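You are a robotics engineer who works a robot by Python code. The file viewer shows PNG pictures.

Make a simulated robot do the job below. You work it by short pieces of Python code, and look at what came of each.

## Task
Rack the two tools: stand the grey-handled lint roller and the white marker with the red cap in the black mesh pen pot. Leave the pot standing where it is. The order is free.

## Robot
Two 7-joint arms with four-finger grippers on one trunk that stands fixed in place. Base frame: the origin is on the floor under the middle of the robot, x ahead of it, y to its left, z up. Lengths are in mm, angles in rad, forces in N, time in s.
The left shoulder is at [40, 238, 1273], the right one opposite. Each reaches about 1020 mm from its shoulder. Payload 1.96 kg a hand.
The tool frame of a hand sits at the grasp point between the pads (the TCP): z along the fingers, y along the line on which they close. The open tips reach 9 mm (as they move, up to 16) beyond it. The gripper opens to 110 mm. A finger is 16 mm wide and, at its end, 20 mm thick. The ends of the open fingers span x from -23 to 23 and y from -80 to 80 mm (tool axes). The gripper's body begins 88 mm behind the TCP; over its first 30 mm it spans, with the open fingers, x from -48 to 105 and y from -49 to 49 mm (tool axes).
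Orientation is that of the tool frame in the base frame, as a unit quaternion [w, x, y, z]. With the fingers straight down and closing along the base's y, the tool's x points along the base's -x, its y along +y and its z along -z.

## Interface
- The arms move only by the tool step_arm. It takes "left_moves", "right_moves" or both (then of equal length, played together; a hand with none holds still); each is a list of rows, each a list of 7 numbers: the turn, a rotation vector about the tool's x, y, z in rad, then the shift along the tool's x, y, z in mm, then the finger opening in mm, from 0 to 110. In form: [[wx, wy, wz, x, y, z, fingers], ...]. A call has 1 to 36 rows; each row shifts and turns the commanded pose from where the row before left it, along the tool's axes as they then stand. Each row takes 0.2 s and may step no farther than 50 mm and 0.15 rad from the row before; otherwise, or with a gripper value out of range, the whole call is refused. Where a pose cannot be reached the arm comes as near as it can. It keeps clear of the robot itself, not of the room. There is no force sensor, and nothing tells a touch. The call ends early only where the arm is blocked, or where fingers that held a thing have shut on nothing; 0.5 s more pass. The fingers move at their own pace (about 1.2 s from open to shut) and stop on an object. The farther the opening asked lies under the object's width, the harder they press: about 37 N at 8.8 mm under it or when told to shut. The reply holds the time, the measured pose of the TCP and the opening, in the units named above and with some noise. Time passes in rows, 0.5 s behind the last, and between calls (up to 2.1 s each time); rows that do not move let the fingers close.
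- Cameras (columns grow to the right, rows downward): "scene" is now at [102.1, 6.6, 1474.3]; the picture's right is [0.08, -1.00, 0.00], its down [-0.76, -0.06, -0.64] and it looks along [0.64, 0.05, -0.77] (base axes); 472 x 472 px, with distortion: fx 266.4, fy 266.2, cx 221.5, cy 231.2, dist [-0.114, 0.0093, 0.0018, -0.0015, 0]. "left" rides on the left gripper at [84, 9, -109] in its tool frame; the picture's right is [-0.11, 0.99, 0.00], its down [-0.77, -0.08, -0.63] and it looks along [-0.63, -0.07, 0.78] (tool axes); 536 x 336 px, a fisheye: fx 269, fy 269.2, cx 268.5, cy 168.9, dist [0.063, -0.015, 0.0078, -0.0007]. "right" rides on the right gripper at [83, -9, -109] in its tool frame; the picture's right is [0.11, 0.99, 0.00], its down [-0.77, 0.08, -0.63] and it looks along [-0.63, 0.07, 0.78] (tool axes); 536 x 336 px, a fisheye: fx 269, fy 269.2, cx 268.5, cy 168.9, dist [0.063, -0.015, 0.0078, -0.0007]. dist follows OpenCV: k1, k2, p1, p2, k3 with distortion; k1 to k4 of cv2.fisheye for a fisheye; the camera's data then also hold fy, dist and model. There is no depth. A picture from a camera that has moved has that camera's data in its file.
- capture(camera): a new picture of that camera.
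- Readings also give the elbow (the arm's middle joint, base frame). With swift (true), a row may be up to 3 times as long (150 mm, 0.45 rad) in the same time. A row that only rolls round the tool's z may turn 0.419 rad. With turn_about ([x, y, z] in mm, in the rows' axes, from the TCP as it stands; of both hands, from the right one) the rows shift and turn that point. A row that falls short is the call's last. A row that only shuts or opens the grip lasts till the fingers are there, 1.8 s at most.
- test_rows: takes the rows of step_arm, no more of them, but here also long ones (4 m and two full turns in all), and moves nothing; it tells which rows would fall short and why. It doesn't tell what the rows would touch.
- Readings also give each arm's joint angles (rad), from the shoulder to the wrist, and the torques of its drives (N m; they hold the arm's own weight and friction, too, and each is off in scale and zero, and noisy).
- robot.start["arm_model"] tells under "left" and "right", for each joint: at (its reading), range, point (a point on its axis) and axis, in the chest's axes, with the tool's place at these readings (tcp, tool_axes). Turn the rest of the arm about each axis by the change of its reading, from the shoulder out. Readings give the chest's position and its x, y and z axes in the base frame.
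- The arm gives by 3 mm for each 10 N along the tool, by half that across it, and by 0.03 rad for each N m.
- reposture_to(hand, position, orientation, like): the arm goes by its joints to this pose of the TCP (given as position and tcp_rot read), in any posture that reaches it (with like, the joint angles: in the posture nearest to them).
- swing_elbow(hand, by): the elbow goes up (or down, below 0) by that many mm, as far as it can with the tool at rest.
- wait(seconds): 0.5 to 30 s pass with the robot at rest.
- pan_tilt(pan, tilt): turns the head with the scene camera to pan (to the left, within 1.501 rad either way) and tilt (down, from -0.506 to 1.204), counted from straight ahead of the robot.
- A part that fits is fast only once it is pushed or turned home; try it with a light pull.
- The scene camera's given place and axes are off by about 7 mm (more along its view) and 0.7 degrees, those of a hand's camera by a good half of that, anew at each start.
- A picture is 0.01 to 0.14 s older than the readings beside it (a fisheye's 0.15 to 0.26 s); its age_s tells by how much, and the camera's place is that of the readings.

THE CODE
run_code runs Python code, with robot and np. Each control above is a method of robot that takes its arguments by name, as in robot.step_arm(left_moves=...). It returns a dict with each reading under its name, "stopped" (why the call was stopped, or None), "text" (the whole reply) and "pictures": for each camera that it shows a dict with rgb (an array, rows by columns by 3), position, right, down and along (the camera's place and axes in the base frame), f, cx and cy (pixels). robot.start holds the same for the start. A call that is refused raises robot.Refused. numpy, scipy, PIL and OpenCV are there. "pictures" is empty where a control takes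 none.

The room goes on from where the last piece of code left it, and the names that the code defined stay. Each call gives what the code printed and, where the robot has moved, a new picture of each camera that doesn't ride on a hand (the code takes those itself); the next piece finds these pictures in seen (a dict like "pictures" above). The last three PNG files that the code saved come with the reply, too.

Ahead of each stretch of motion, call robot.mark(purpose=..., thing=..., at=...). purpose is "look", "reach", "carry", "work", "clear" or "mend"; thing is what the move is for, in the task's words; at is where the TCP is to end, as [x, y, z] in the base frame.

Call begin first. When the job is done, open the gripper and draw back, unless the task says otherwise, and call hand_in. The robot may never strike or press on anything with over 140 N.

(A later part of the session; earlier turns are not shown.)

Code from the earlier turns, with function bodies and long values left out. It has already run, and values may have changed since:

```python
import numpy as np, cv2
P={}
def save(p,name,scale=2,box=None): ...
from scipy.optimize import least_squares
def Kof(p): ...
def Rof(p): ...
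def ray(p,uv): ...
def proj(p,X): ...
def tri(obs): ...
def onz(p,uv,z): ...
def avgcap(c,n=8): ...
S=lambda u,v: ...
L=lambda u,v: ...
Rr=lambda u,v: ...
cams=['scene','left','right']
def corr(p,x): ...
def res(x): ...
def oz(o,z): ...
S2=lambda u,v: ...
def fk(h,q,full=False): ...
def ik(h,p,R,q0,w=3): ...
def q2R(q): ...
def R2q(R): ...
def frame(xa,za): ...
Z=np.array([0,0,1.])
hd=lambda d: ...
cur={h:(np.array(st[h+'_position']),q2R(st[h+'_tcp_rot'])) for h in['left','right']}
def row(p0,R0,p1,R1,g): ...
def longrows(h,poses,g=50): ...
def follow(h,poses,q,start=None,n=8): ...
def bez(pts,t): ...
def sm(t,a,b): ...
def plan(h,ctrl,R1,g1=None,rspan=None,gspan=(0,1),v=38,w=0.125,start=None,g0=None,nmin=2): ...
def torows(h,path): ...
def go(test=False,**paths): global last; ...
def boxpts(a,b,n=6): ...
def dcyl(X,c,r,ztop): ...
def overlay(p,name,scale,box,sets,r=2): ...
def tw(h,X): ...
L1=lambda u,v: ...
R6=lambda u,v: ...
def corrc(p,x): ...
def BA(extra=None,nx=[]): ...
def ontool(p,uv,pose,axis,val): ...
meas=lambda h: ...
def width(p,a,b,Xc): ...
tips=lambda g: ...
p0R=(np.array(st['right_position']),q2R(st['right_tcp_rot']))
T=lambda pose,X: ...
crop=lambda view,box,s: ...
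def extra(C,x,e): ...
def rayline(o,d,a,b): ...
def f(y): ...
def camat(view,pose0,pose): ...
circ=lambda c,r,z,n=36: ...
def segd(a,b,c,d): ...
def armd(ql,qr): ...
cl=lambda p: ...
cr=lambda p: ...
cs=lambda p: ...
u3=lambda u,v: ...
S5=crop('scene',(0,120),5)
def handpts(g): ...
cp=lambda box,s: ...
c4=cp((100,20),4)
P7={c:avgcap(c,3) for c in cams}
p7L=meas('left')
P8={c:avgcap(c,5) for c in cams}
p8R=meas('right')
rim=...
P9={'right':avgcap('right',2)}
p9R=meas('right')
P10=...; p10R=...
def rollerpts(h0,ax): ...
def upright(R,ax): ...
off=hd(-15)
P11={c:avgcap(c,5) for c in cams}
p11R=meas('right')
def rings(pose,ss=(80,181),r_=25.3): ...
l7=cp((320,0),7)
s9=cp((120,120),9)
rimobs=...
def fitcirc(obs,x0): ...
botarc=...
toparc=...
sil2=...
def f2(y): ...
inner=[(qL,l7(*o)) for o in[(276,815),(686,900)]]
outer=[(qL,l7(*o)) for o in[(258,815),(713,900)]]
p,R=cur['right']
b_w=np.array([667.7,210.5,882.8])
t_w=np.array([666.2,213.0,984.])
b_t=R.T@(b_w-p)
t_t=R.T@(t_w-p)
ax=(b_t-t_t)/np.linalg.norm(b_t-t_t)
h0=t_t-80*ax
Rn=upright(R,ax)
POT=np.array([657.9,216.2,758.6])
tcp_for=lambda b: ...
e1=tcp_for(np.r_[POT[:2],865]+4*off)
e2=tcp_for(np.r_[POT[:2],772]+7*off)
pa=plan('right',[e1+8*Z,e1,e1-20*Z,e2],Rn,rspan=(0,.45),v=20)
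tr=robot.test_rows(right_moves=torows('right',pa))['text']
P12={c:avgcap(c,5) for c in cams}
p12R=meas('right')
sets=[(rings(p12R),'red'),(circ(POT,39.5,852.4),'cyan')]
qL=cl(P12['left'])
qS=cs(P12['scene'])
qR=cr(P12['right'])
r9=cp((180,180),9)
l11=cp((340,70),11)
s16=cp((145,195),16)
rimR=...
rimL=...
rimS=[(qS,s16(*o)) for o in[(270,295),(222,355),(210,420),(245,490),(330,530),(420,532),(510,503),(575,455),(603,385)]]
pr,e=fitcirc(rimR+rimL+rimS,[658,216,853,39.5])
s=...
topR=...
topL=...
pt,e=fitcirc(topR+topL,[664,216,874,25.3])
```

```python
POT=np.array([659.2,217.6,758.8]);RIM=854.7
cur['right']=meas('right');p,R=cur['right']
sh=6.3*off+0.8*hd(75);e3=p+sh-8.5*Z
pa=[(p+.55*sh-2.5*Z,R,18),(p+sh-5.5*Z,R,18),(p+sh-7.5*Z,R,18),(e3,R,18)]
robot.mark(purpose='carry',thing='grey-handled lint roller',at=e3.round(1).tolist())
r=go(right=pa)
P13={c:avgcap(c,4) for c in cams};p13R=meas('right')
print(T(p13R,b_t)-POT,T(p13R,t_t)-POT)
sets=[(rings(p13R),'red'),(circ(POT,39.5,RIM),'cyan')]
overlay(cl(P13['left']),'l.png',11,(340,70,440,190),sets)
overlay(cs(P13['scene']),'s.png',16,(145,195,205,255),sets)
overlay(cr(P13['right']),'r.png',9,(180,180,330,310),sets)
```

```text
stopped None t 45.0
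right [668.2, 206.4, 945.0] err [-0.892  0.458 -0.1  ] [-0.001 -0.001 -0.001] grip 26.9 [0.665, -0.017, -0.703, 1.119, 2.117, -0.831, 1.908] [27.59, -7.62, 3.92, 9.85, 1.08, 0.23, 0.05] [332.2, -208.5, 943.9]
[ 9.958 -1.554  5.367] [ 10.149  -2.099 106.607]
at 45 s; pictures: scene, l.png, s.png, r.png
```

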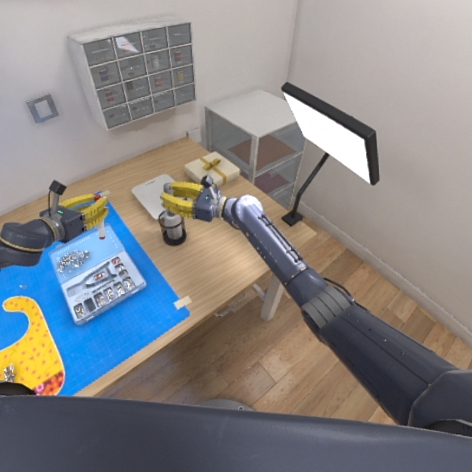

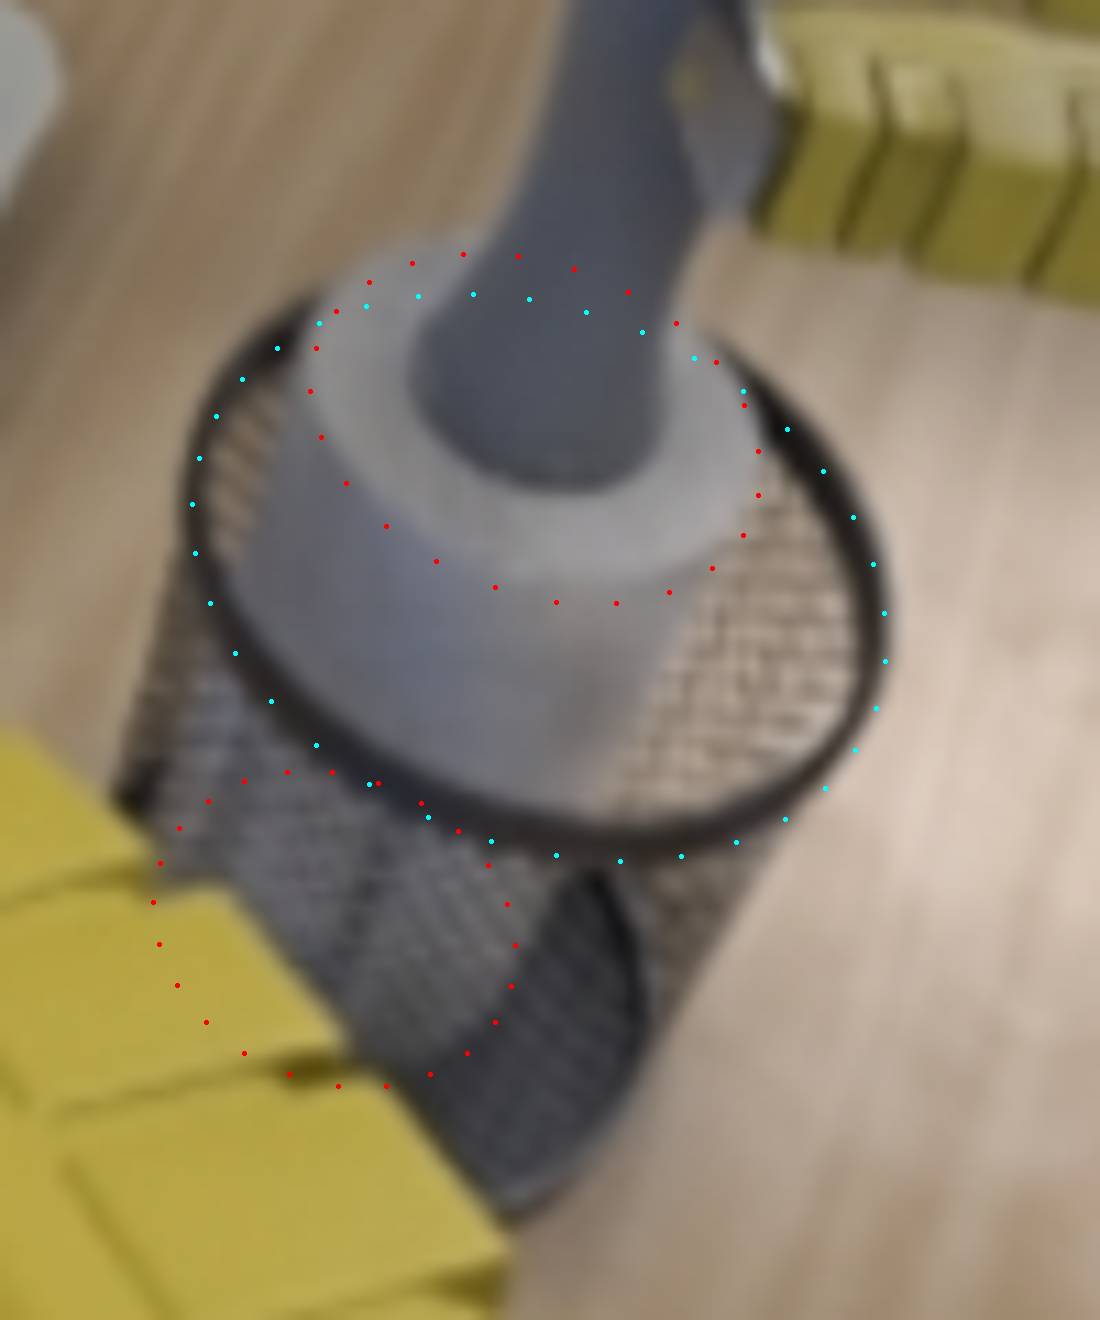

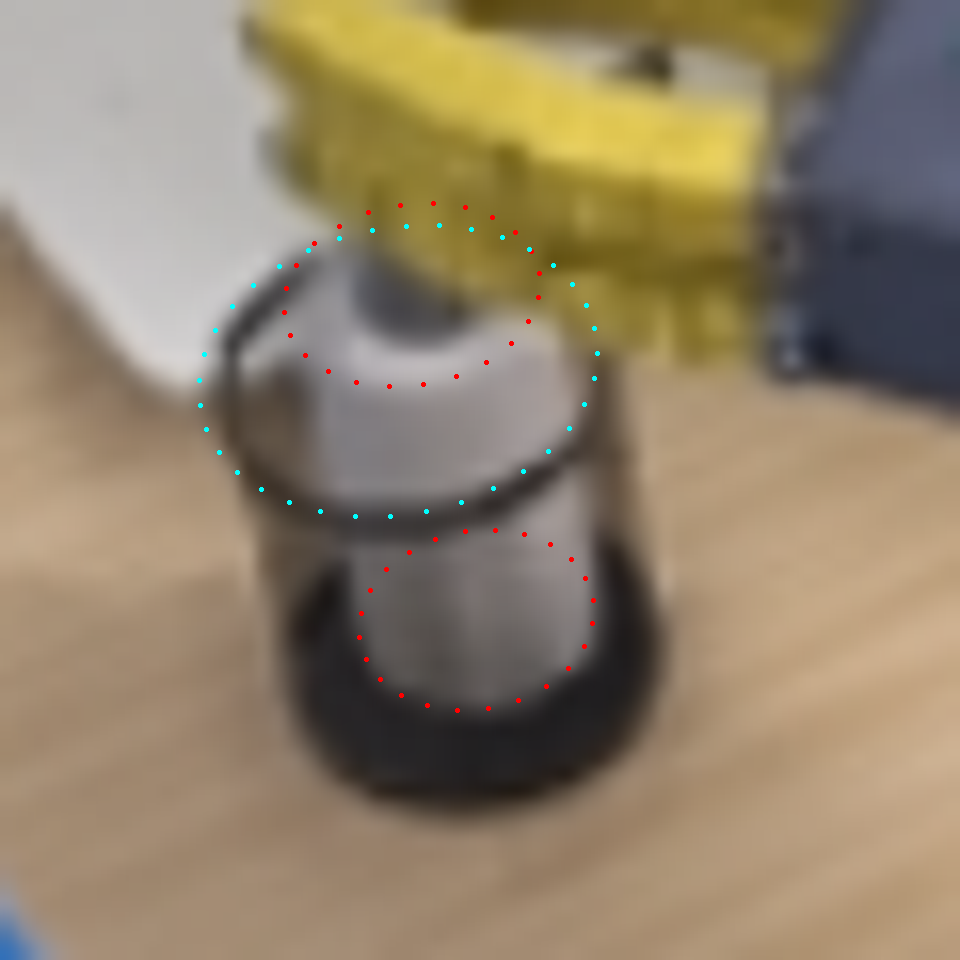

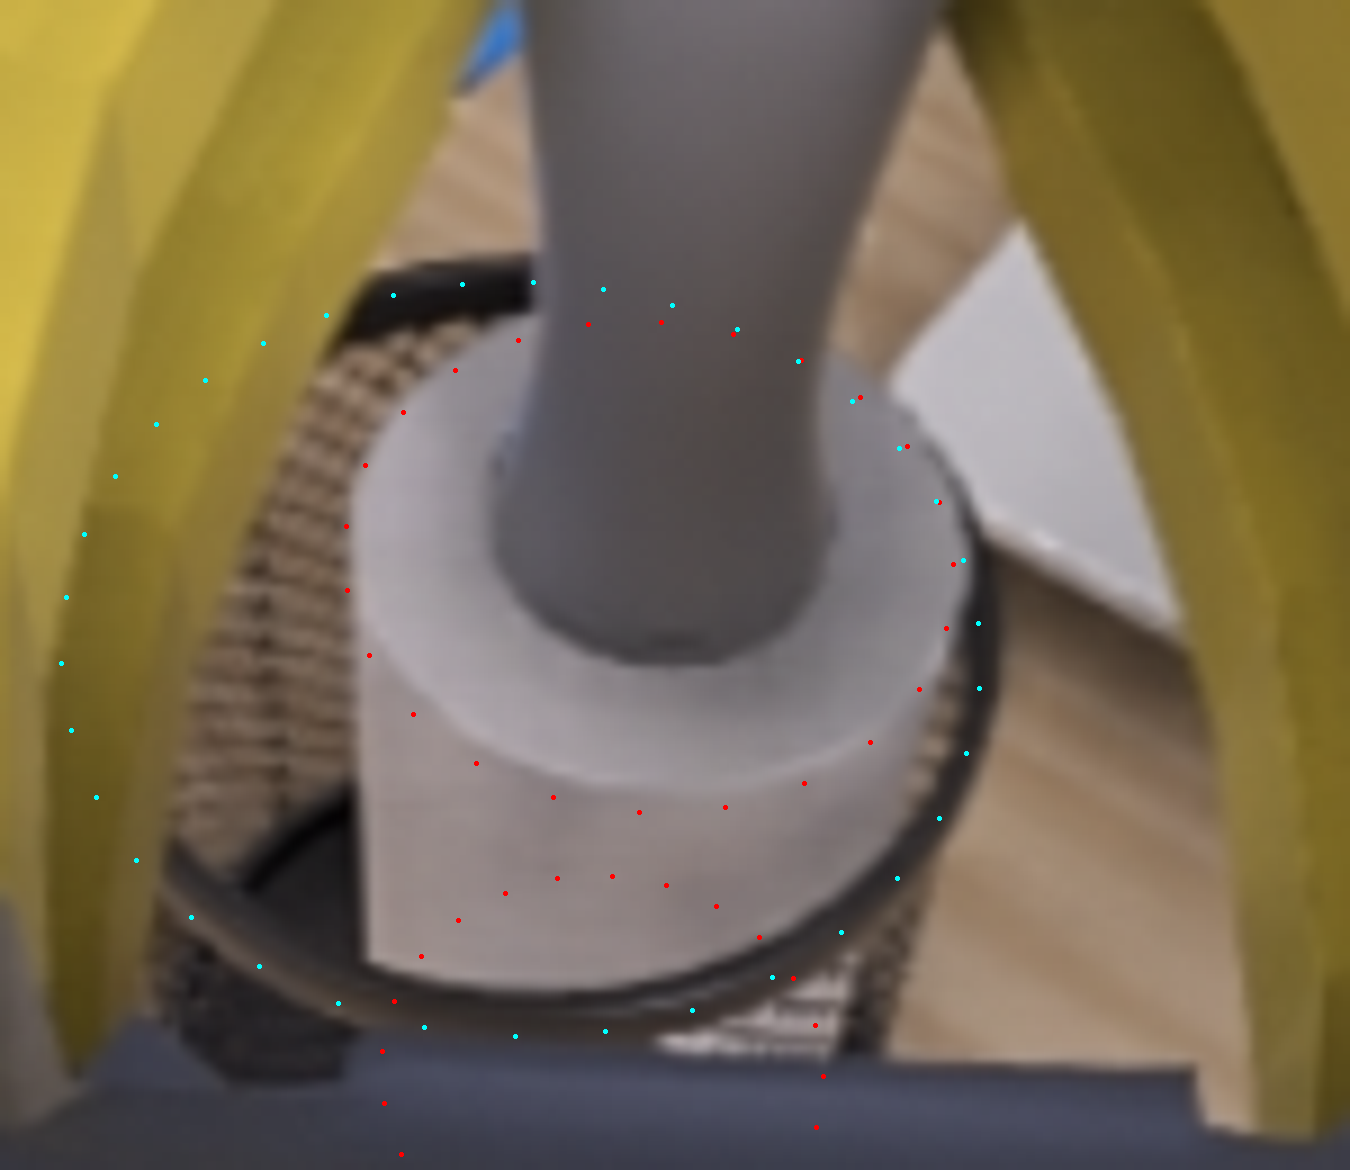

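```python
qL=cl(P13['left']);qS=cs(P13['scene']);qR=cr(P13['right'])
rimR=[(qR,r9(*o)) for o in[(380,285),(450,266),(525,262),(950,480),(982,580),(984,690),(950,800),(880,890),(780,957),(660,995),(530,1003),(400,985),(290,940),(175,850)]]
rimL=[(qL,l11(*o)) for o in[(310,308),(245,355),(203,430),(190,520),(215,615),(290,702),(390,775),(510,827),(640,843),(770,812),(850,735),(880,630),(855,515),(790,420)]]
for nm,obs in [('R',rimR),('L',rimL)]:
    s=least_squares(lambda y:[np.linalg.norm(onz(q,uv,RIM)[:2]-y[:2])-y[2] for q,uv in obs],[658,216,39]);print(nm,s.x,s.fun.round(1))
pr,e=fitcirc(rimR+rimL,[658,216,853,39.5]);print(pr,e)
topR=[(qR,uv) for q,uv in topR]
topL=[(qL,l11(*o)) for o in[(450,237),(370,260),(312,325),(315,415),(385,500),(490,562),(600,583),(690,562),(752,505),(760,435),(715,350)]]
pt,e=fitcirc(topR+topL,[664,216,874,25.3]);print(pt,e)
print('offset',(pt[:2]-pr[:2])@off[:2],(pt[:2]-pr[:2])@hd(75)[:2])
vert=lambda c:(np.r_[c[:2],0],np.r_[c[:2],1])
print('pot wall R',[np.round(rayline(*ray(qR,r9(*o)),*vert(pr)),1).tolist() for o in[(940,860),(912,955),(885,1055),(150,990)]])
print('roll R',[np.round(rayline(*ray(qR,r9(*o)),*vert(pt)),1).tolist() for o in[(935,700),(900,820),(855,965),(833,1050),(356,650),(362,800),(370,955)]])
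print('pot wall L',[np.round(rayline(*ray(qL,l11(*o)),*vert(pr)),1).tolist() for o in[(175,580),(112,790),(795,835),(720,950),(650,1070)]])
print('roll L',[np.round(rayline(*ray(qL,l11(*o)),*vert(pt)),1).tolist() for o in[(285,420),(235,570),(155,810),(720,570),(590,800),(520,970)]])
# pot shift between the two pictures
g=lambda p,b:cv2.cvtColor(p['rgb'],cv2.COLOR_RGB2GRAY)[b[1]:b[3],b[0]:b[2]].astype(np.float32)
for nm,b in [('rim',(402,120,428,146)),('foot',(387,165,404,186)),('scale',(300,65,345,110))]:
    w=np.eye(2,3,dtype=np.float32)
    try: print(nm,cv2.findTransformECC(g(P12['left'],b),g(P13['left'],b),w,cv2.MOTION_TRANSLATION,(3,100,1e-5),None,1)[1][:,2])
    except Exception as ex: print(nm,'fail')
def gam(p,gm=.55):
    q=dict(p);q['rgb']=(255*(p['rgb']/255.)**gm).astype(np.uint8);return q
save(gam(P8['right']),'a.png',10,(405,190,510,310))
save(gam(P13['right']),'b.png',12,(190,215,305,305))
```

```text
R [661.051 220.008  39.505] [-0.2  0.3  0.1  0.  -0.5 -0.4  0.2  0.4  0.4  0.1 -0.2 -0.1 -0.1 -0.1]
L [661.503 216.659  39.598] [ 0.3  0.1 -0.4  0.   0.6 -0.4 -0.6 -0.1  0.3  0.6  0.  -0.3 -0.2 -0. ]
[660.315 218.369 856.984  39.152] [-0.5  0.2  0.   0.3 -0.2 -0.2  0.3  0.5  0.4 -0.  -0.5 -0.5 -0.6 -0.7  0.1 -0.  -0.5 -0.1  0.6 -0.3 -0.4  0.2  0.6  0.9  0.3  0.   0.   0.1]
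[670.146 216.061 868.158  25.214] [ 0.   0.5  0.7 -0.8 -0.2  0.5  0.8  0.5 -0.1 -0.4 -0.3  0.1 -0.4  0.   0.3  0.3 -0.6 -0.5 -0.   0.1  0.4  0.1 -0.8]
offset 10.093542144144255 0.31536317250227375
pot wall R [[39.1, 833.7], [39.0, 815.0], [39.2, 792.7], [-39.2, 803.1]]
roll R [[25.3, 853.1], [24.9, 832.6], [24.1, 802.9], [24.0, 782.6], [-25.5, 852.7], [-25.9, 828.0], [-26.3, 797.0]]
pot wall L [[-37.4, 833.8], [-38.1, 791.2], [39.9, 836.8], [39.3, 811.9], [39.8, 784.0]]
roll L [[-25.5, 853.9], [-26.3, 827.0], [-27.5, 776.2], [25.6, 857.1], [23.8, 811.5], [25.7, 774.1]]
rim [-0.985 -1.91 ]
foot [-0.246 -2.302]
scale [-0.115 -0.003]
at 45 s; pictures: a.png, b.png
```

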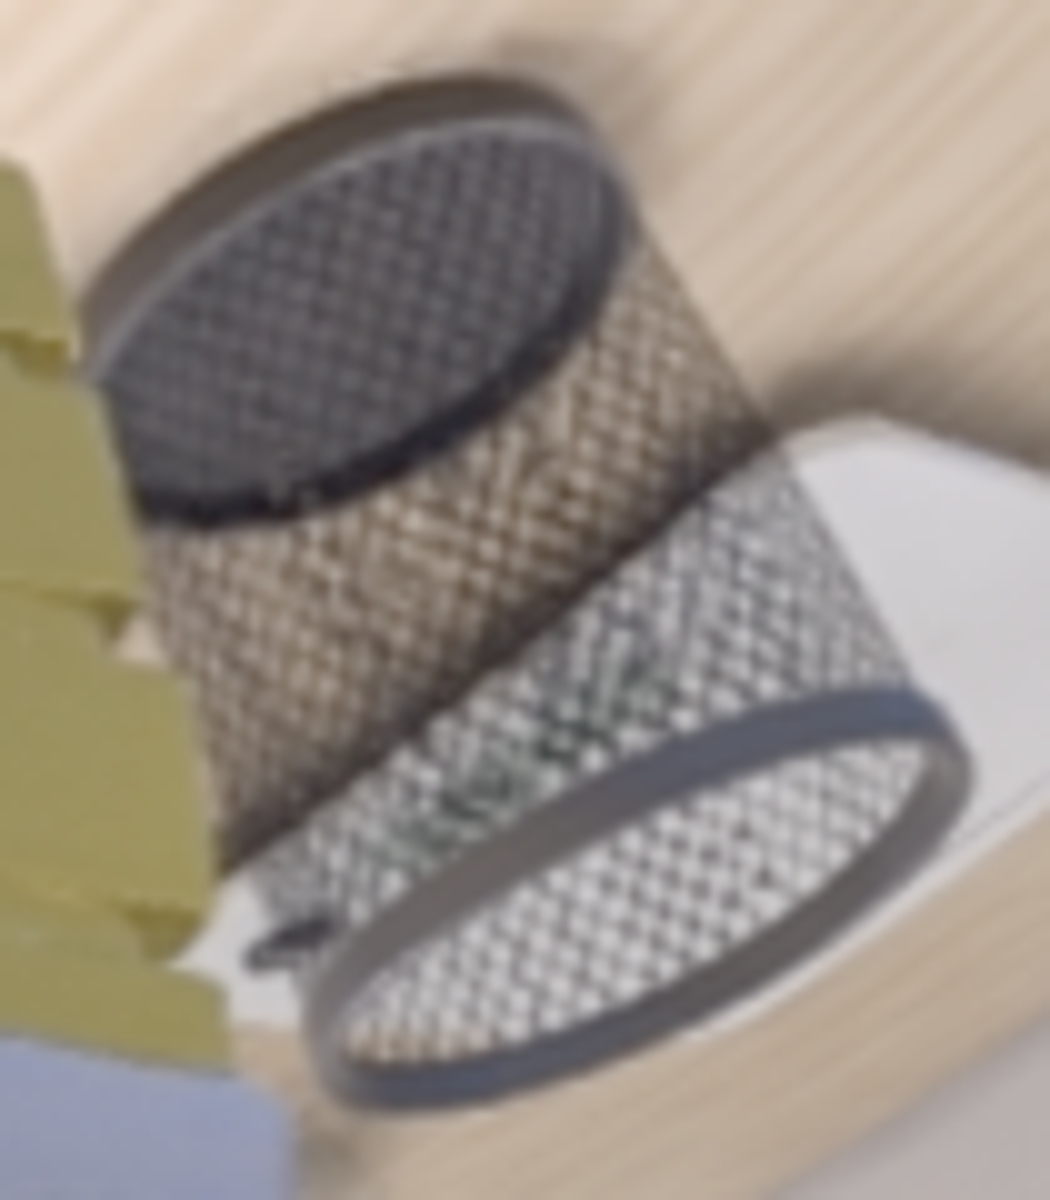

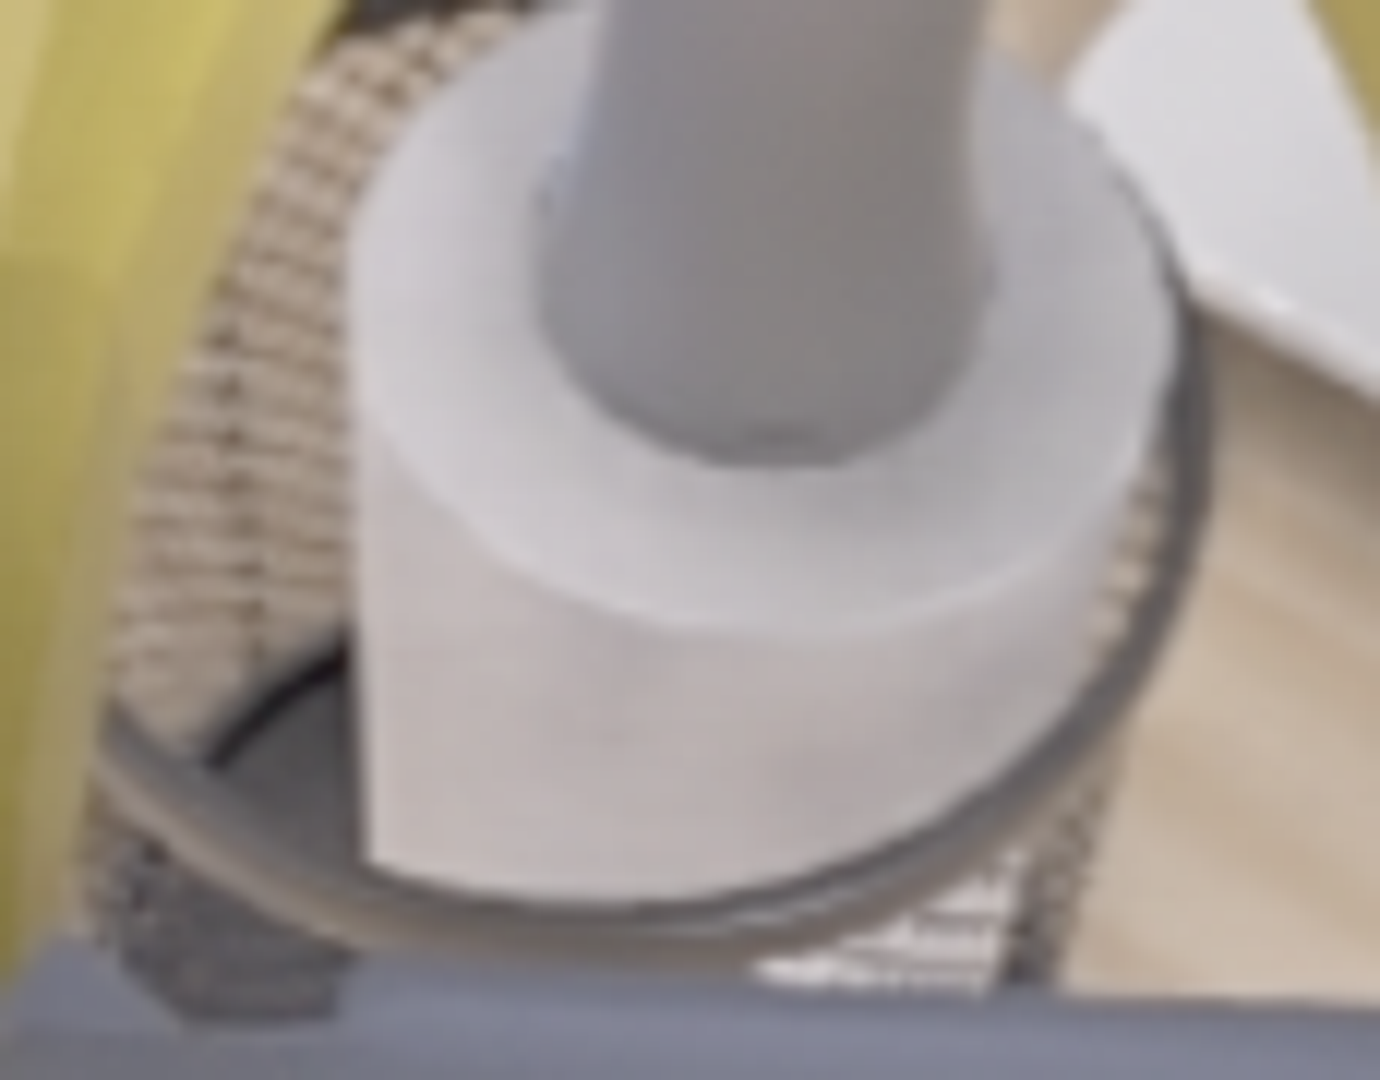

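```python
for i in range(3):
    r=robot.capture(camera='right');print(r.keys() if i==0 else '',r['text'][:900] if i==0 else '')
for nm,Pp,pp in [('8',P8,p8R),('9',P9,p9R),('10',P10,p10R),('11',P11,p11R),('12',P12,p12R),('13',P13,p13R)]:
    q=Pp['right'];print(nm,pp[1].T@(q['position']-pp[0]),pp[1].T@q['along'],pp[1].T@q['right'])
print(p0R[1].T@(P['right']['position']-p0R[0]),p0R[1].T@P['right']['along'],p0R[1].T@P['right']['right'])
```

```text
dict_keys(['stopped', 'text', 'taken', 'pictures']) taken
 
 
8 [  82.189   -8.6   -109.127] [-0.626  0.067  0.777] [ 0.106  0.994 -0.   ]
9 [  82.754   -9.109 -108.173] [-0.625  0.068  0.778] [ 0.108  0.994 -0.   ]
10 [  82.834  -10.355 -109.218] [-0.628  0.069  0.775] [0.109 0.994 0.   ]
11 [  84.138   -8.911 -108.757] [-0.625  0.066  0.777] [0.106 0.994 0.001]
12 [  81.623   -9.9   -110.347] [-0.627  0.069  0.776] [ 0.106  0.994 -0.003]
13 [  83.414   -9.332 -108.876] [-0.625  0.067  0.778] [ 0.106  0.994 -0.001]
[  84.735  -10.705 -110.5  ] [-0.627  0.066  0.776] [0.107 0.994 0.001]
at 45 s; pictures: none, as the robot has not moved
```

```python
cur['right']=meas('right');p,R=cur['right']
robot.mark(purpose='carry',thing='grey-handled lint roller',at=(p-2.2*Z).round(1).tolist())
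r=go(right=[(p-1.3*Z,R,18),(p-2.2*Z,R,18)])
P14={c:avgcap(c,2) for c in ['left','right']}
print(P14['right']['position']-P13['right']['position'])
cur['right']=meas('right');p,R=cur['right']
back=p-115*hd(77)+10*Z
pa=[(p,R,32),(p,R,48)]+plan('right',[p-60*hd(77),back],R,80,g0=48,gspan=(.2,1),v=30)
robot.mark(purpose='clear',thing='grey-handled lint roller',at=back.round(1).tolist())
r=go(right=pa)
P15={c:avgcap(c,5) for c in cams};p15R=meas('right');p15L=meas('left')
save(P15['left'],'l.png',8,(330,20,470,190))
save(P15['scene'],'s.png',12,(135,175,215,255))
save(P15['right'],'r.png',6,(180,40,360,260))
```

```text
stopped None t 45.6
right [668.2, 206.8, 943.6] err [0.  0.4 0.8] [0.003 0.001 0.001] grip 26.9 [0.663, -0.019, -0.702, 1.114, 2.121, -0.836, 1.902] [28.03, -7.74, 2.73, 9.32, 0.83, 0.19, 0.01] [331.3, -206.0, 942.5]
[ 1.2 -1.2 -3.7]
stopped None t 48.7
right [642.7, 95.6, 951.1] err [ 0.369  0.853 -2.5  ] [ 0.     0.002 -0.002] grip 79.7 [0.581, 0.216, -0.688, 1.386, 2.168, -0.862, 2.021] [25.24, -2.43, 4.89, 8.31, 1.08, 0.13, -0.04] [300.4, -313.2, 922.2]
at 49 s; pictures: scene, l.png, s.png, r.png
```

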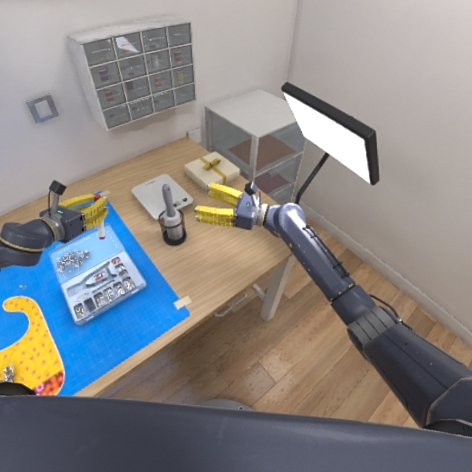

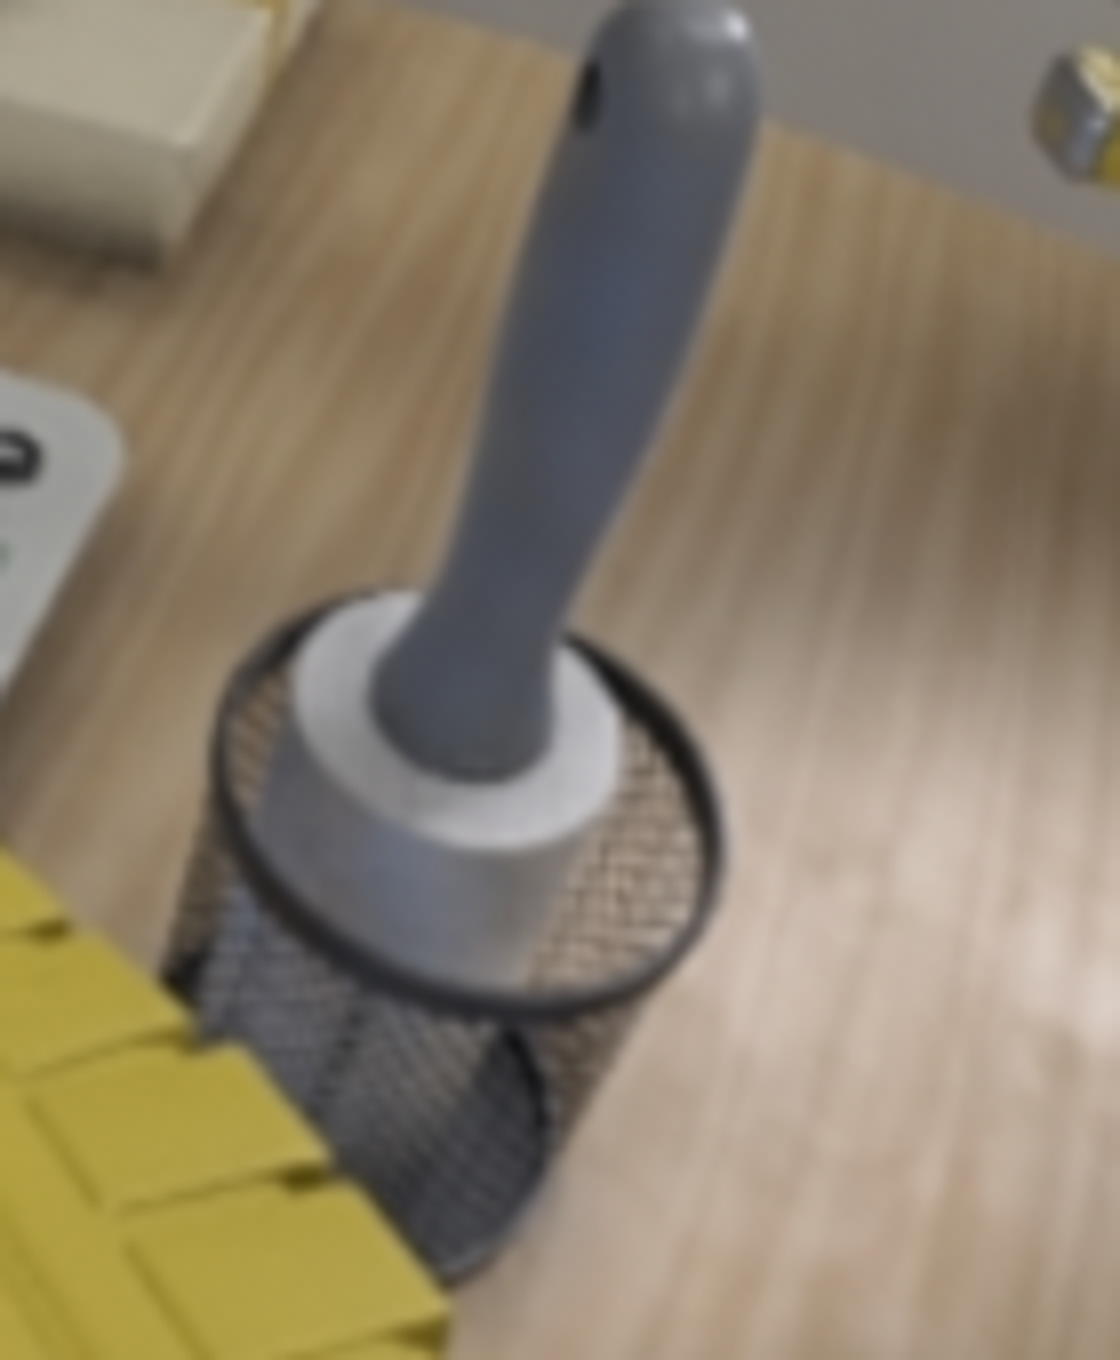

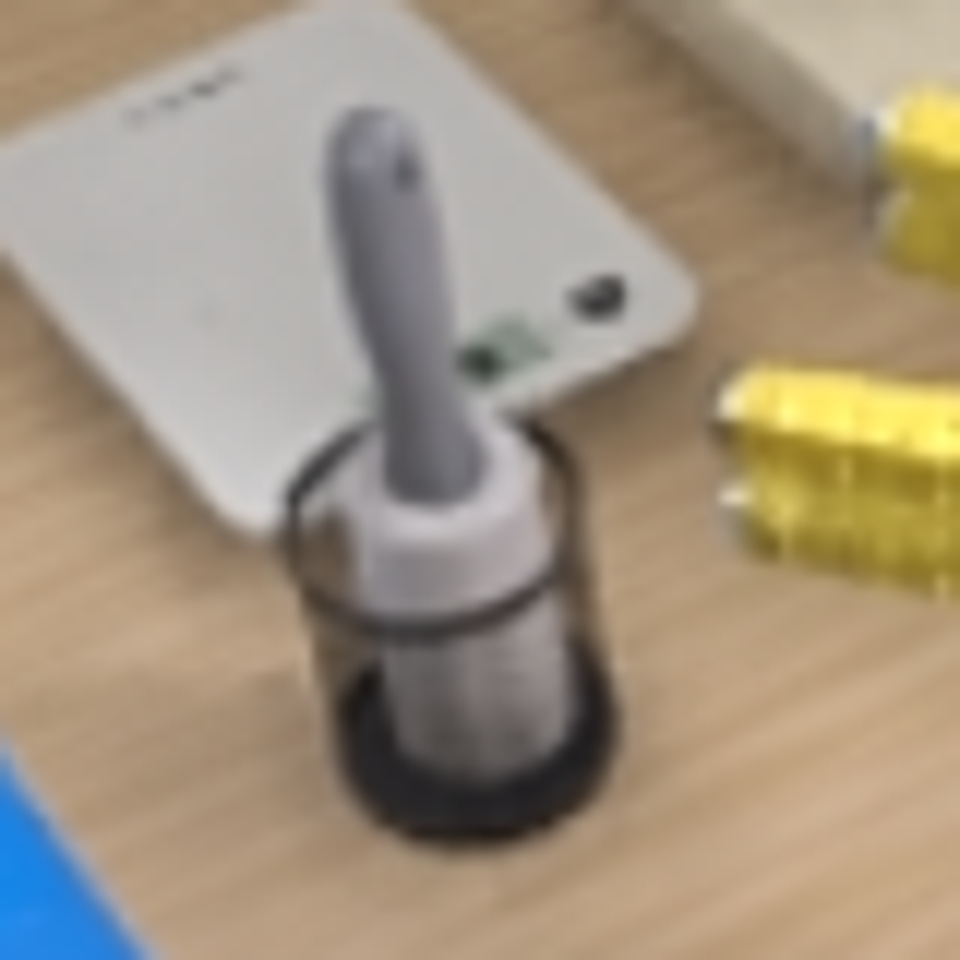

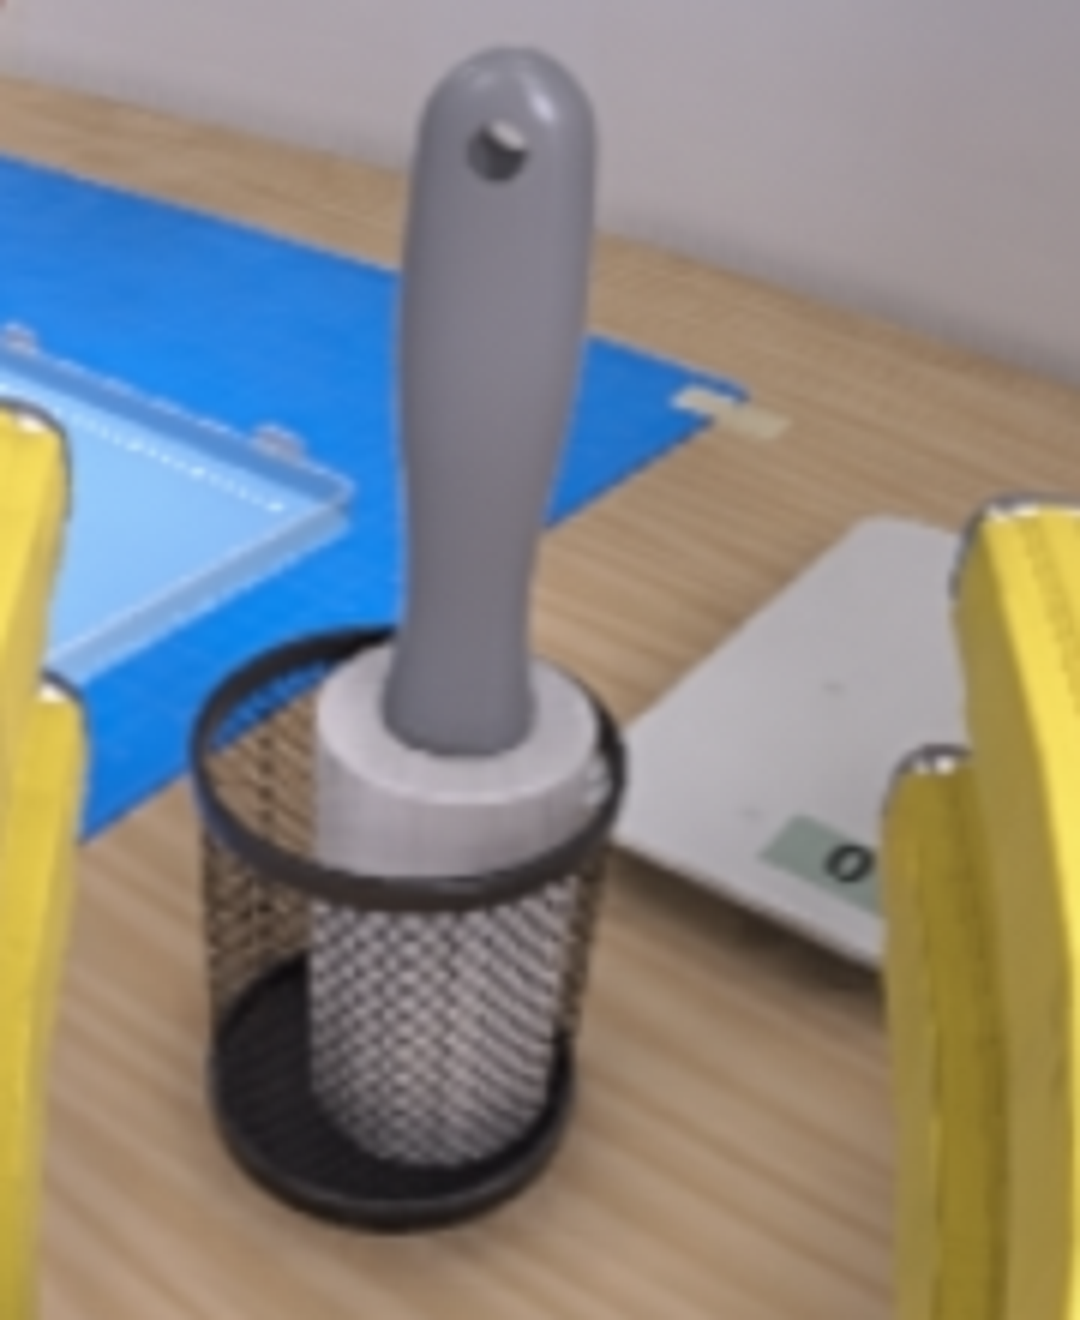

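```python
qL=cl(P15['left']);qS=cs(P15['scene']);qR=cr(P15['right']);r6=cp((180,40),6);l8=cp((330,20),8)
rimR=[(qR,r6(*o)) for o in[(385,637),(310,648),(240,688),(201,750),(215,815),(285,868),(370,892),(450,893),(530,870),(595,825),(620,770),(608,720)]]
rimL=[(qL,l8(*o)) for o in[(310,620),(258,660),(226,715),(218,780),(237,848),(291,911),(364,964),(451,1002),(545,1013),(640,990),(698,935),(720,858),(702,775),(655,705),(590,648)]]
pr,e=fitcirc(rimR+rimL,[658,216,853,39.5]);print('rim',pr,e)
topR=[(qR,r6(*o)) for o in[(318,712),(335,672),(385,643),(545,663),(585,693),(598,732),(575,777),(520,801),(460,803),(390,787),(335,750)]]
topL=[(qL,l8(*o)) for o in[(400,594),(335,612),(297,665),(305,735),(360,800),(430,838),(500,851),(570,835),(615,785),(618,725),(580,665)]]
pt,e=fitcirc(topR+topL,[664,216,866,25.3]);print('roll top',pt,e)
o_=pt[:2]-pr[:2];print('offset',o_,np.linalg.norm(o_),np.degrees(np.arctan2(o_[1],o_[0])))
print('pot R',[np.round(rayline(*ray(qR,r6(*o)),*vert(pr)),1).tolist() for o in[(191,760),(208,755),(611,775),(628,778),(200,850),(210,1020),(608,850),(575,1040)]])
print('roll R',[np.round(rayline(*ray(qR,r6(*o)),*vert(pr)),1).tolist() for o in[(317,720),(316,850),(310,930),(312,1080),(598,740),(578,820),(566,910),(546,1090)]])
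# marker in the left hand
a_=ontool(cl(P7['left']),c4(628,388),p7L,0,28.3);b_=ontool(cl(P7['left']),c4(714,980),p7L,0,-109.3);print(a_,b_)
tl,e=tri([(qL,u3(837,793)),(qS,S5(510,589)[1])]);print(p15L[1].T@(tl-p15L[0]),e)
save(P15['left'],'l.png',4,(100,20,440,300));save(P15['right'],'r.png',3)
```

```text
rim [661.827 216.528 854.552  39.41 ] [-0.5 -0.5 -1.7 -1.   0.2  0.1 -0.1 -0.4 -1.4 -1.2 -0.1  1.1  0.5 -0.1 -0.3  0.2  0.8  0.  -0.1  0.5  0.8  1.   0.5  0.1  0.   0.2  1.2]
roll top [670.455 216.261 862.599  25.646] [-0.1  0.4  1.  -0.4  0.2  0.2  0.9  0.8 -0.1 -0.6 -0.6 -0.5  0.1 -0.3 -0.4 -0.4 -0.1  0.3  0.3 -0.  -0.  -0.8]
offset [ 8.628 -0.267] 8.6320503750807 -1.772381776461133
pot R [[-40.2, 854.9], [-37.0, 855.5], [37.5, 856.6], [40.7, 857.0], [-39.2, 833.2], [-39.0, 786.2], [39.2, 839.1], [38.8, 786.1]]
roll R [[-17.1, 861.6], [-16.9, 830.4], [-18.0, 809.2], [-17.5, 763.3], [34.2, 863.6], [32.7, 844.4], [32.9, 821.5], [34.4, 768.1]]
[28.3    0.568  6.253] [-109.3     -0.764   10.146]
[-111.128   -2.197    9.139] [0.3, 0.3]
at 49 s; pictures: l.png, r.png
```

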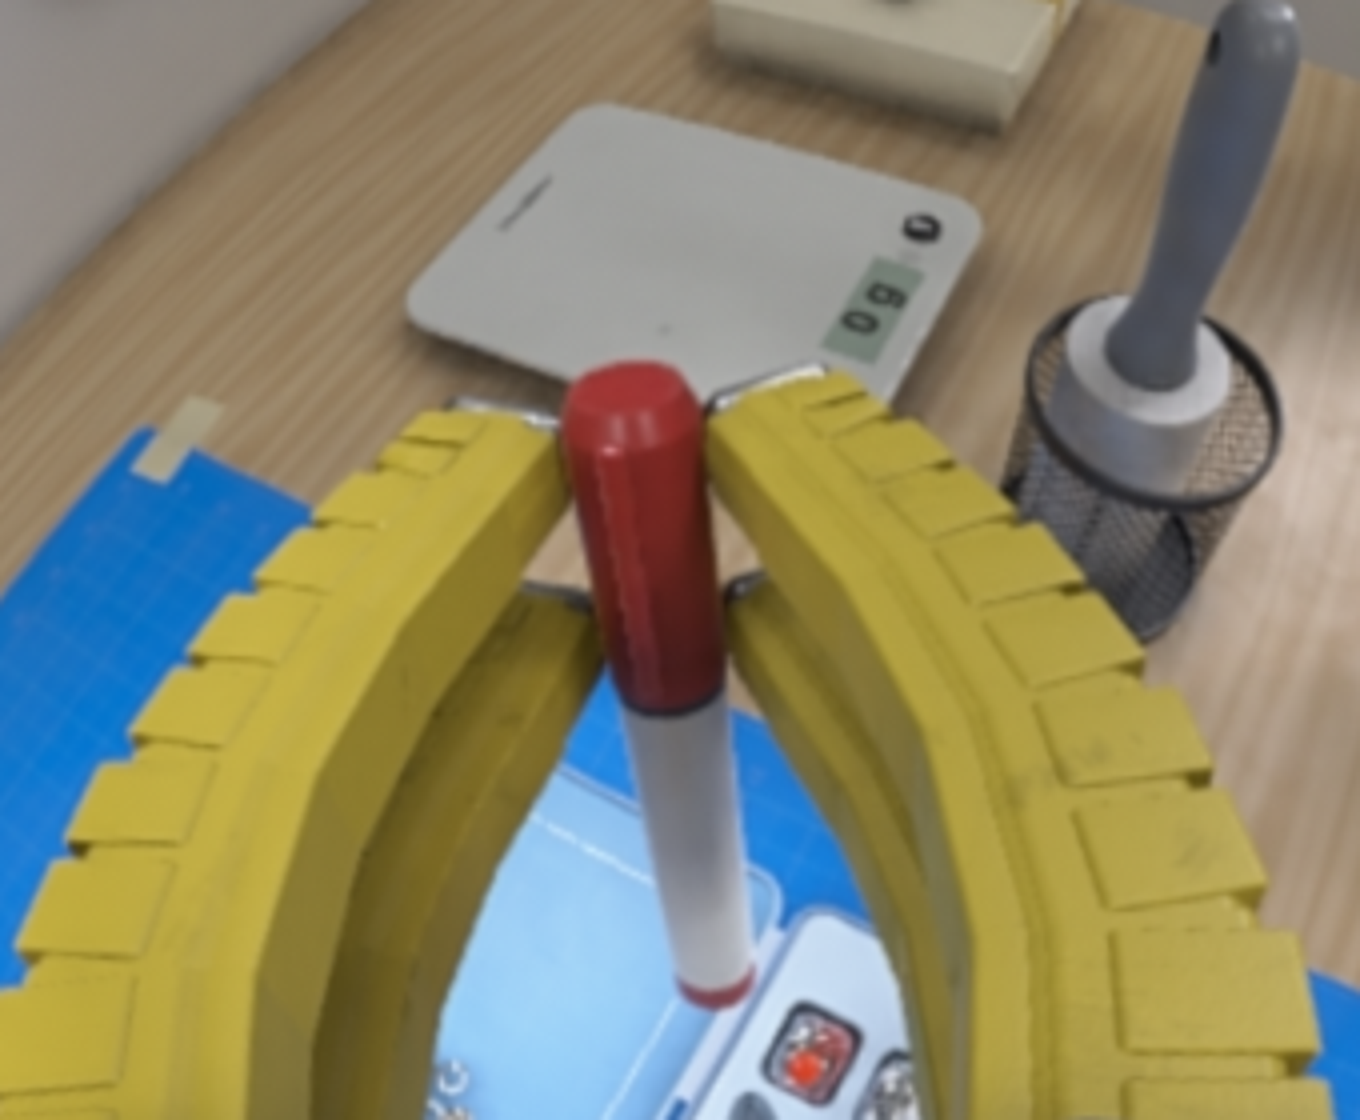

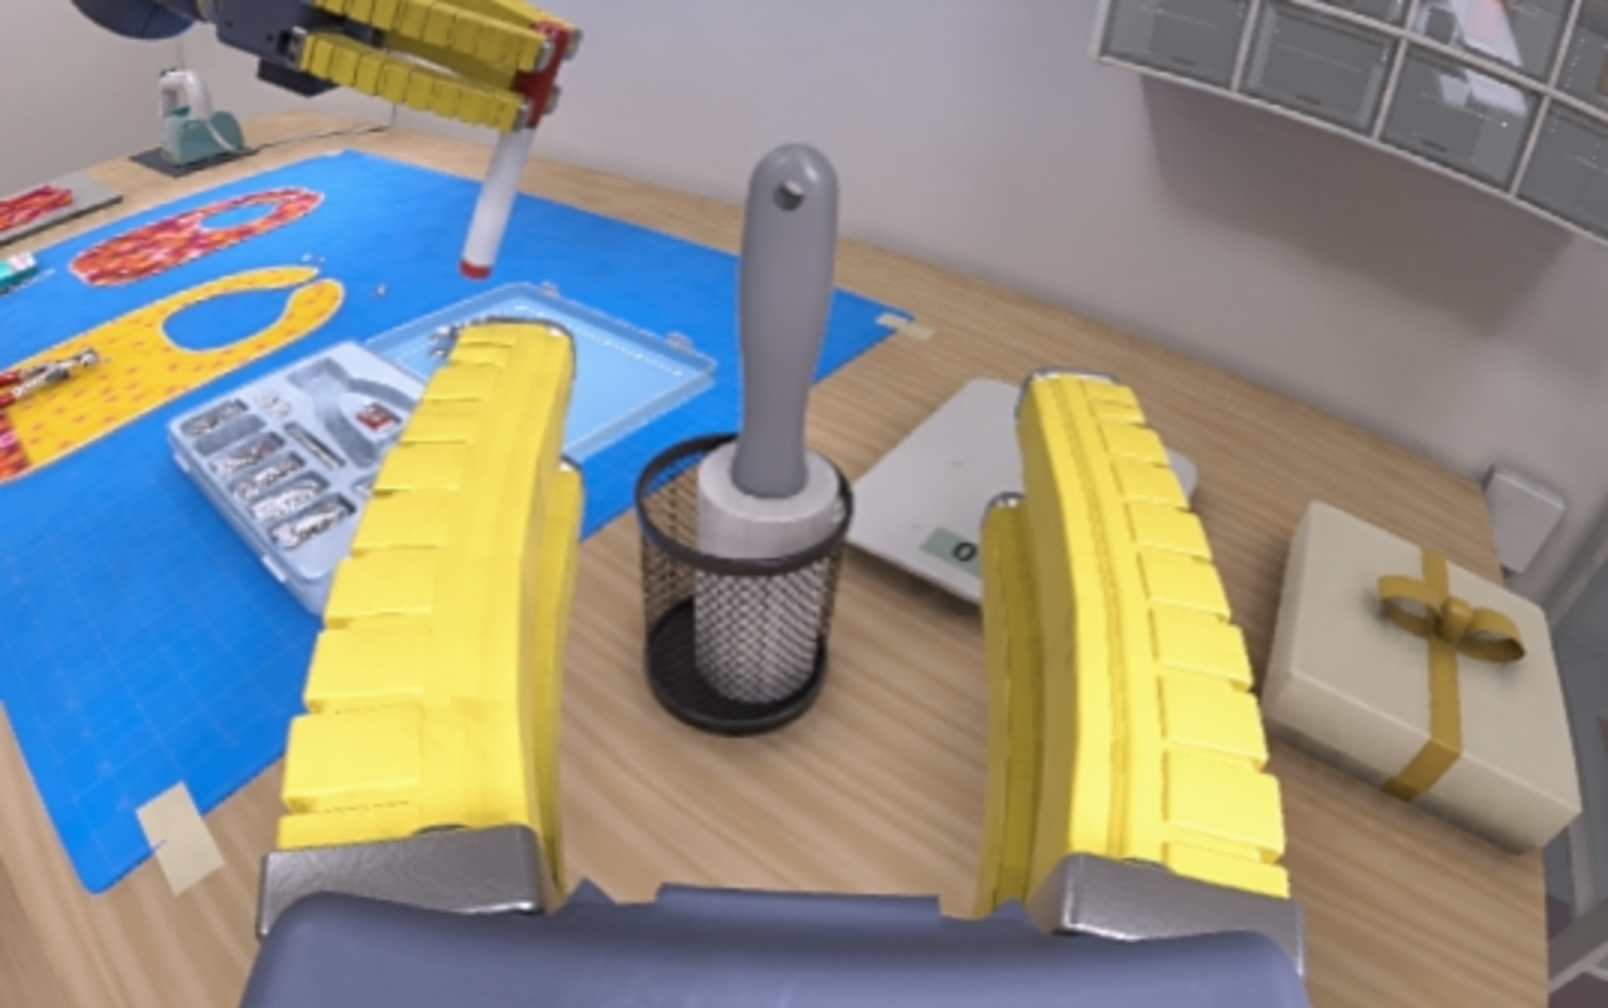

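```python
POT=np.r_[pr[:2],758.5];RC=pt[:3].copy()
m_cap=np.array([28.3,.5,6.3]);m_tail=np.array([-109.3,-1.2,9.6]);max_=(m_tail-m_cap)/np.linalg.norm(m_tail-m_cap)
RmL=upright(frame(Z,hd(-37)),max_)
gd=-hd(-3)
tail_h=np.r_[RC[:2],873]+34.6*gd;hovL=tail_h-RmL@m_tail;print(hovL)
def fingers(g):
    prof=np.array([[g/2,6],[g/2+8,12],[g/2+17,16],[g/2+23,10],[g/2+30,-10],[48,-45],[52,-88]])
    return np.array([[x_,s_*y_,z_] for x_ in np.linspace(-23,23,5) for s_ in(-1,1) for y_,z_ in prof])
cur['left']=meas('left');p,R=cur['left']
pathL=plan('left',[np.array([580,300,995.]),hovL-35*hd(-35)+12*Z,hovL],RmL,rspan=(0,.85),v=32)
mk=np.linspace(m_cap,m_tail,12)
for p,R,g in pathL:
    print(p.round(),'fingers-handle',round(dcyl(fingers(18)@R.T+p,RC,14.7,985)),'marker-handle',round(dcyl(mk@R.T+p,RC,14.7,985)-9.4),'tail z',round(T((p,R),m_tail)[2]))
tr=robot.test_rows(left_moves=torows('left',pathL+[(hovL-95*Z,RmL,12)]))['text'];print(tr);assert 'every row' in tr
follow('left',[(hovL,RmL),(hovL-95*Z,RmL)],np.array(last['left_joint angles']))
assert min(dcyl(fingers(18)@R.T+p,RC,14.7,985) for p,R,g in pathL)>6
robot.mark(purpose='carry',thing='white marker with the red cap',at=hovL.round(1).tolist())
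r=go(left=pathL)
def look(n=4):
    Pn={c:avgcap(c,n) for c in cams}
    save(Pn['right'],'r.png',9,(185,60,305,250));save(Pn['left'],'l.png',9,(200,190,340,325));save(Pn['scene'],'s.png',12,(130,170,215,255))
    return Pn
P16=look();p16L=meas('left')
```

```text
[630.421 222.391 982.505]
[577. 374. 984.] fingers-handle 135 marker-handle 150 tail z 878
[578. 354. 986.] fingers-handle 118 marker-handle 132 tail z 881
[582. 326. 989.] fingers-handle 97 marker-handle 108 tail z 882
[587. 302. 991.] fingers-handle 81 marker-handle 88 tail z 882
[594. 280. 992.] fingers-handle 68 marker-handle 69 tail z 882
[602. 260. 991.] fingers-handle 55 marker-handle 51 tail z 881
[613. 240. 989.] fingers-handle 31 marker-handle 32 tail z 879
[624. 228. 985.] fingers-handle 14 marker-handle 17 tail z 876
[630. 222. 983.] fingers-handle 6 marker-handle 10 tail z 873
every row is in reach
    [630. 222. 983.] [ 0.461  0.931 -0.861  1.912 -0.878 -0.15  -1.231] 0.0 elbow [ 185.  578. 1029.]
    [630. 222. 888.] [ 0.175  0.644 -0.47   1.705 -1.068  0.222 -1.524] 0.0 elbow [131. 492. 922.]
stopped None t 50.9
left [630.2, 224.5, 983.5] err [-0.221  2.109  0.995] [ 0.001  0.003 -0.   ] grip 16.4 [0.506, 0.958, -0.929, 1.918, -0.986, -0.192, -1.075] [16.07, 14.32, 11.62, 7.43, -0.09, -0.74, -0.24] [190.3, 585.0, 1040.0]
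at 51 s; pictures: scene, r.png, l.png, s.png
```

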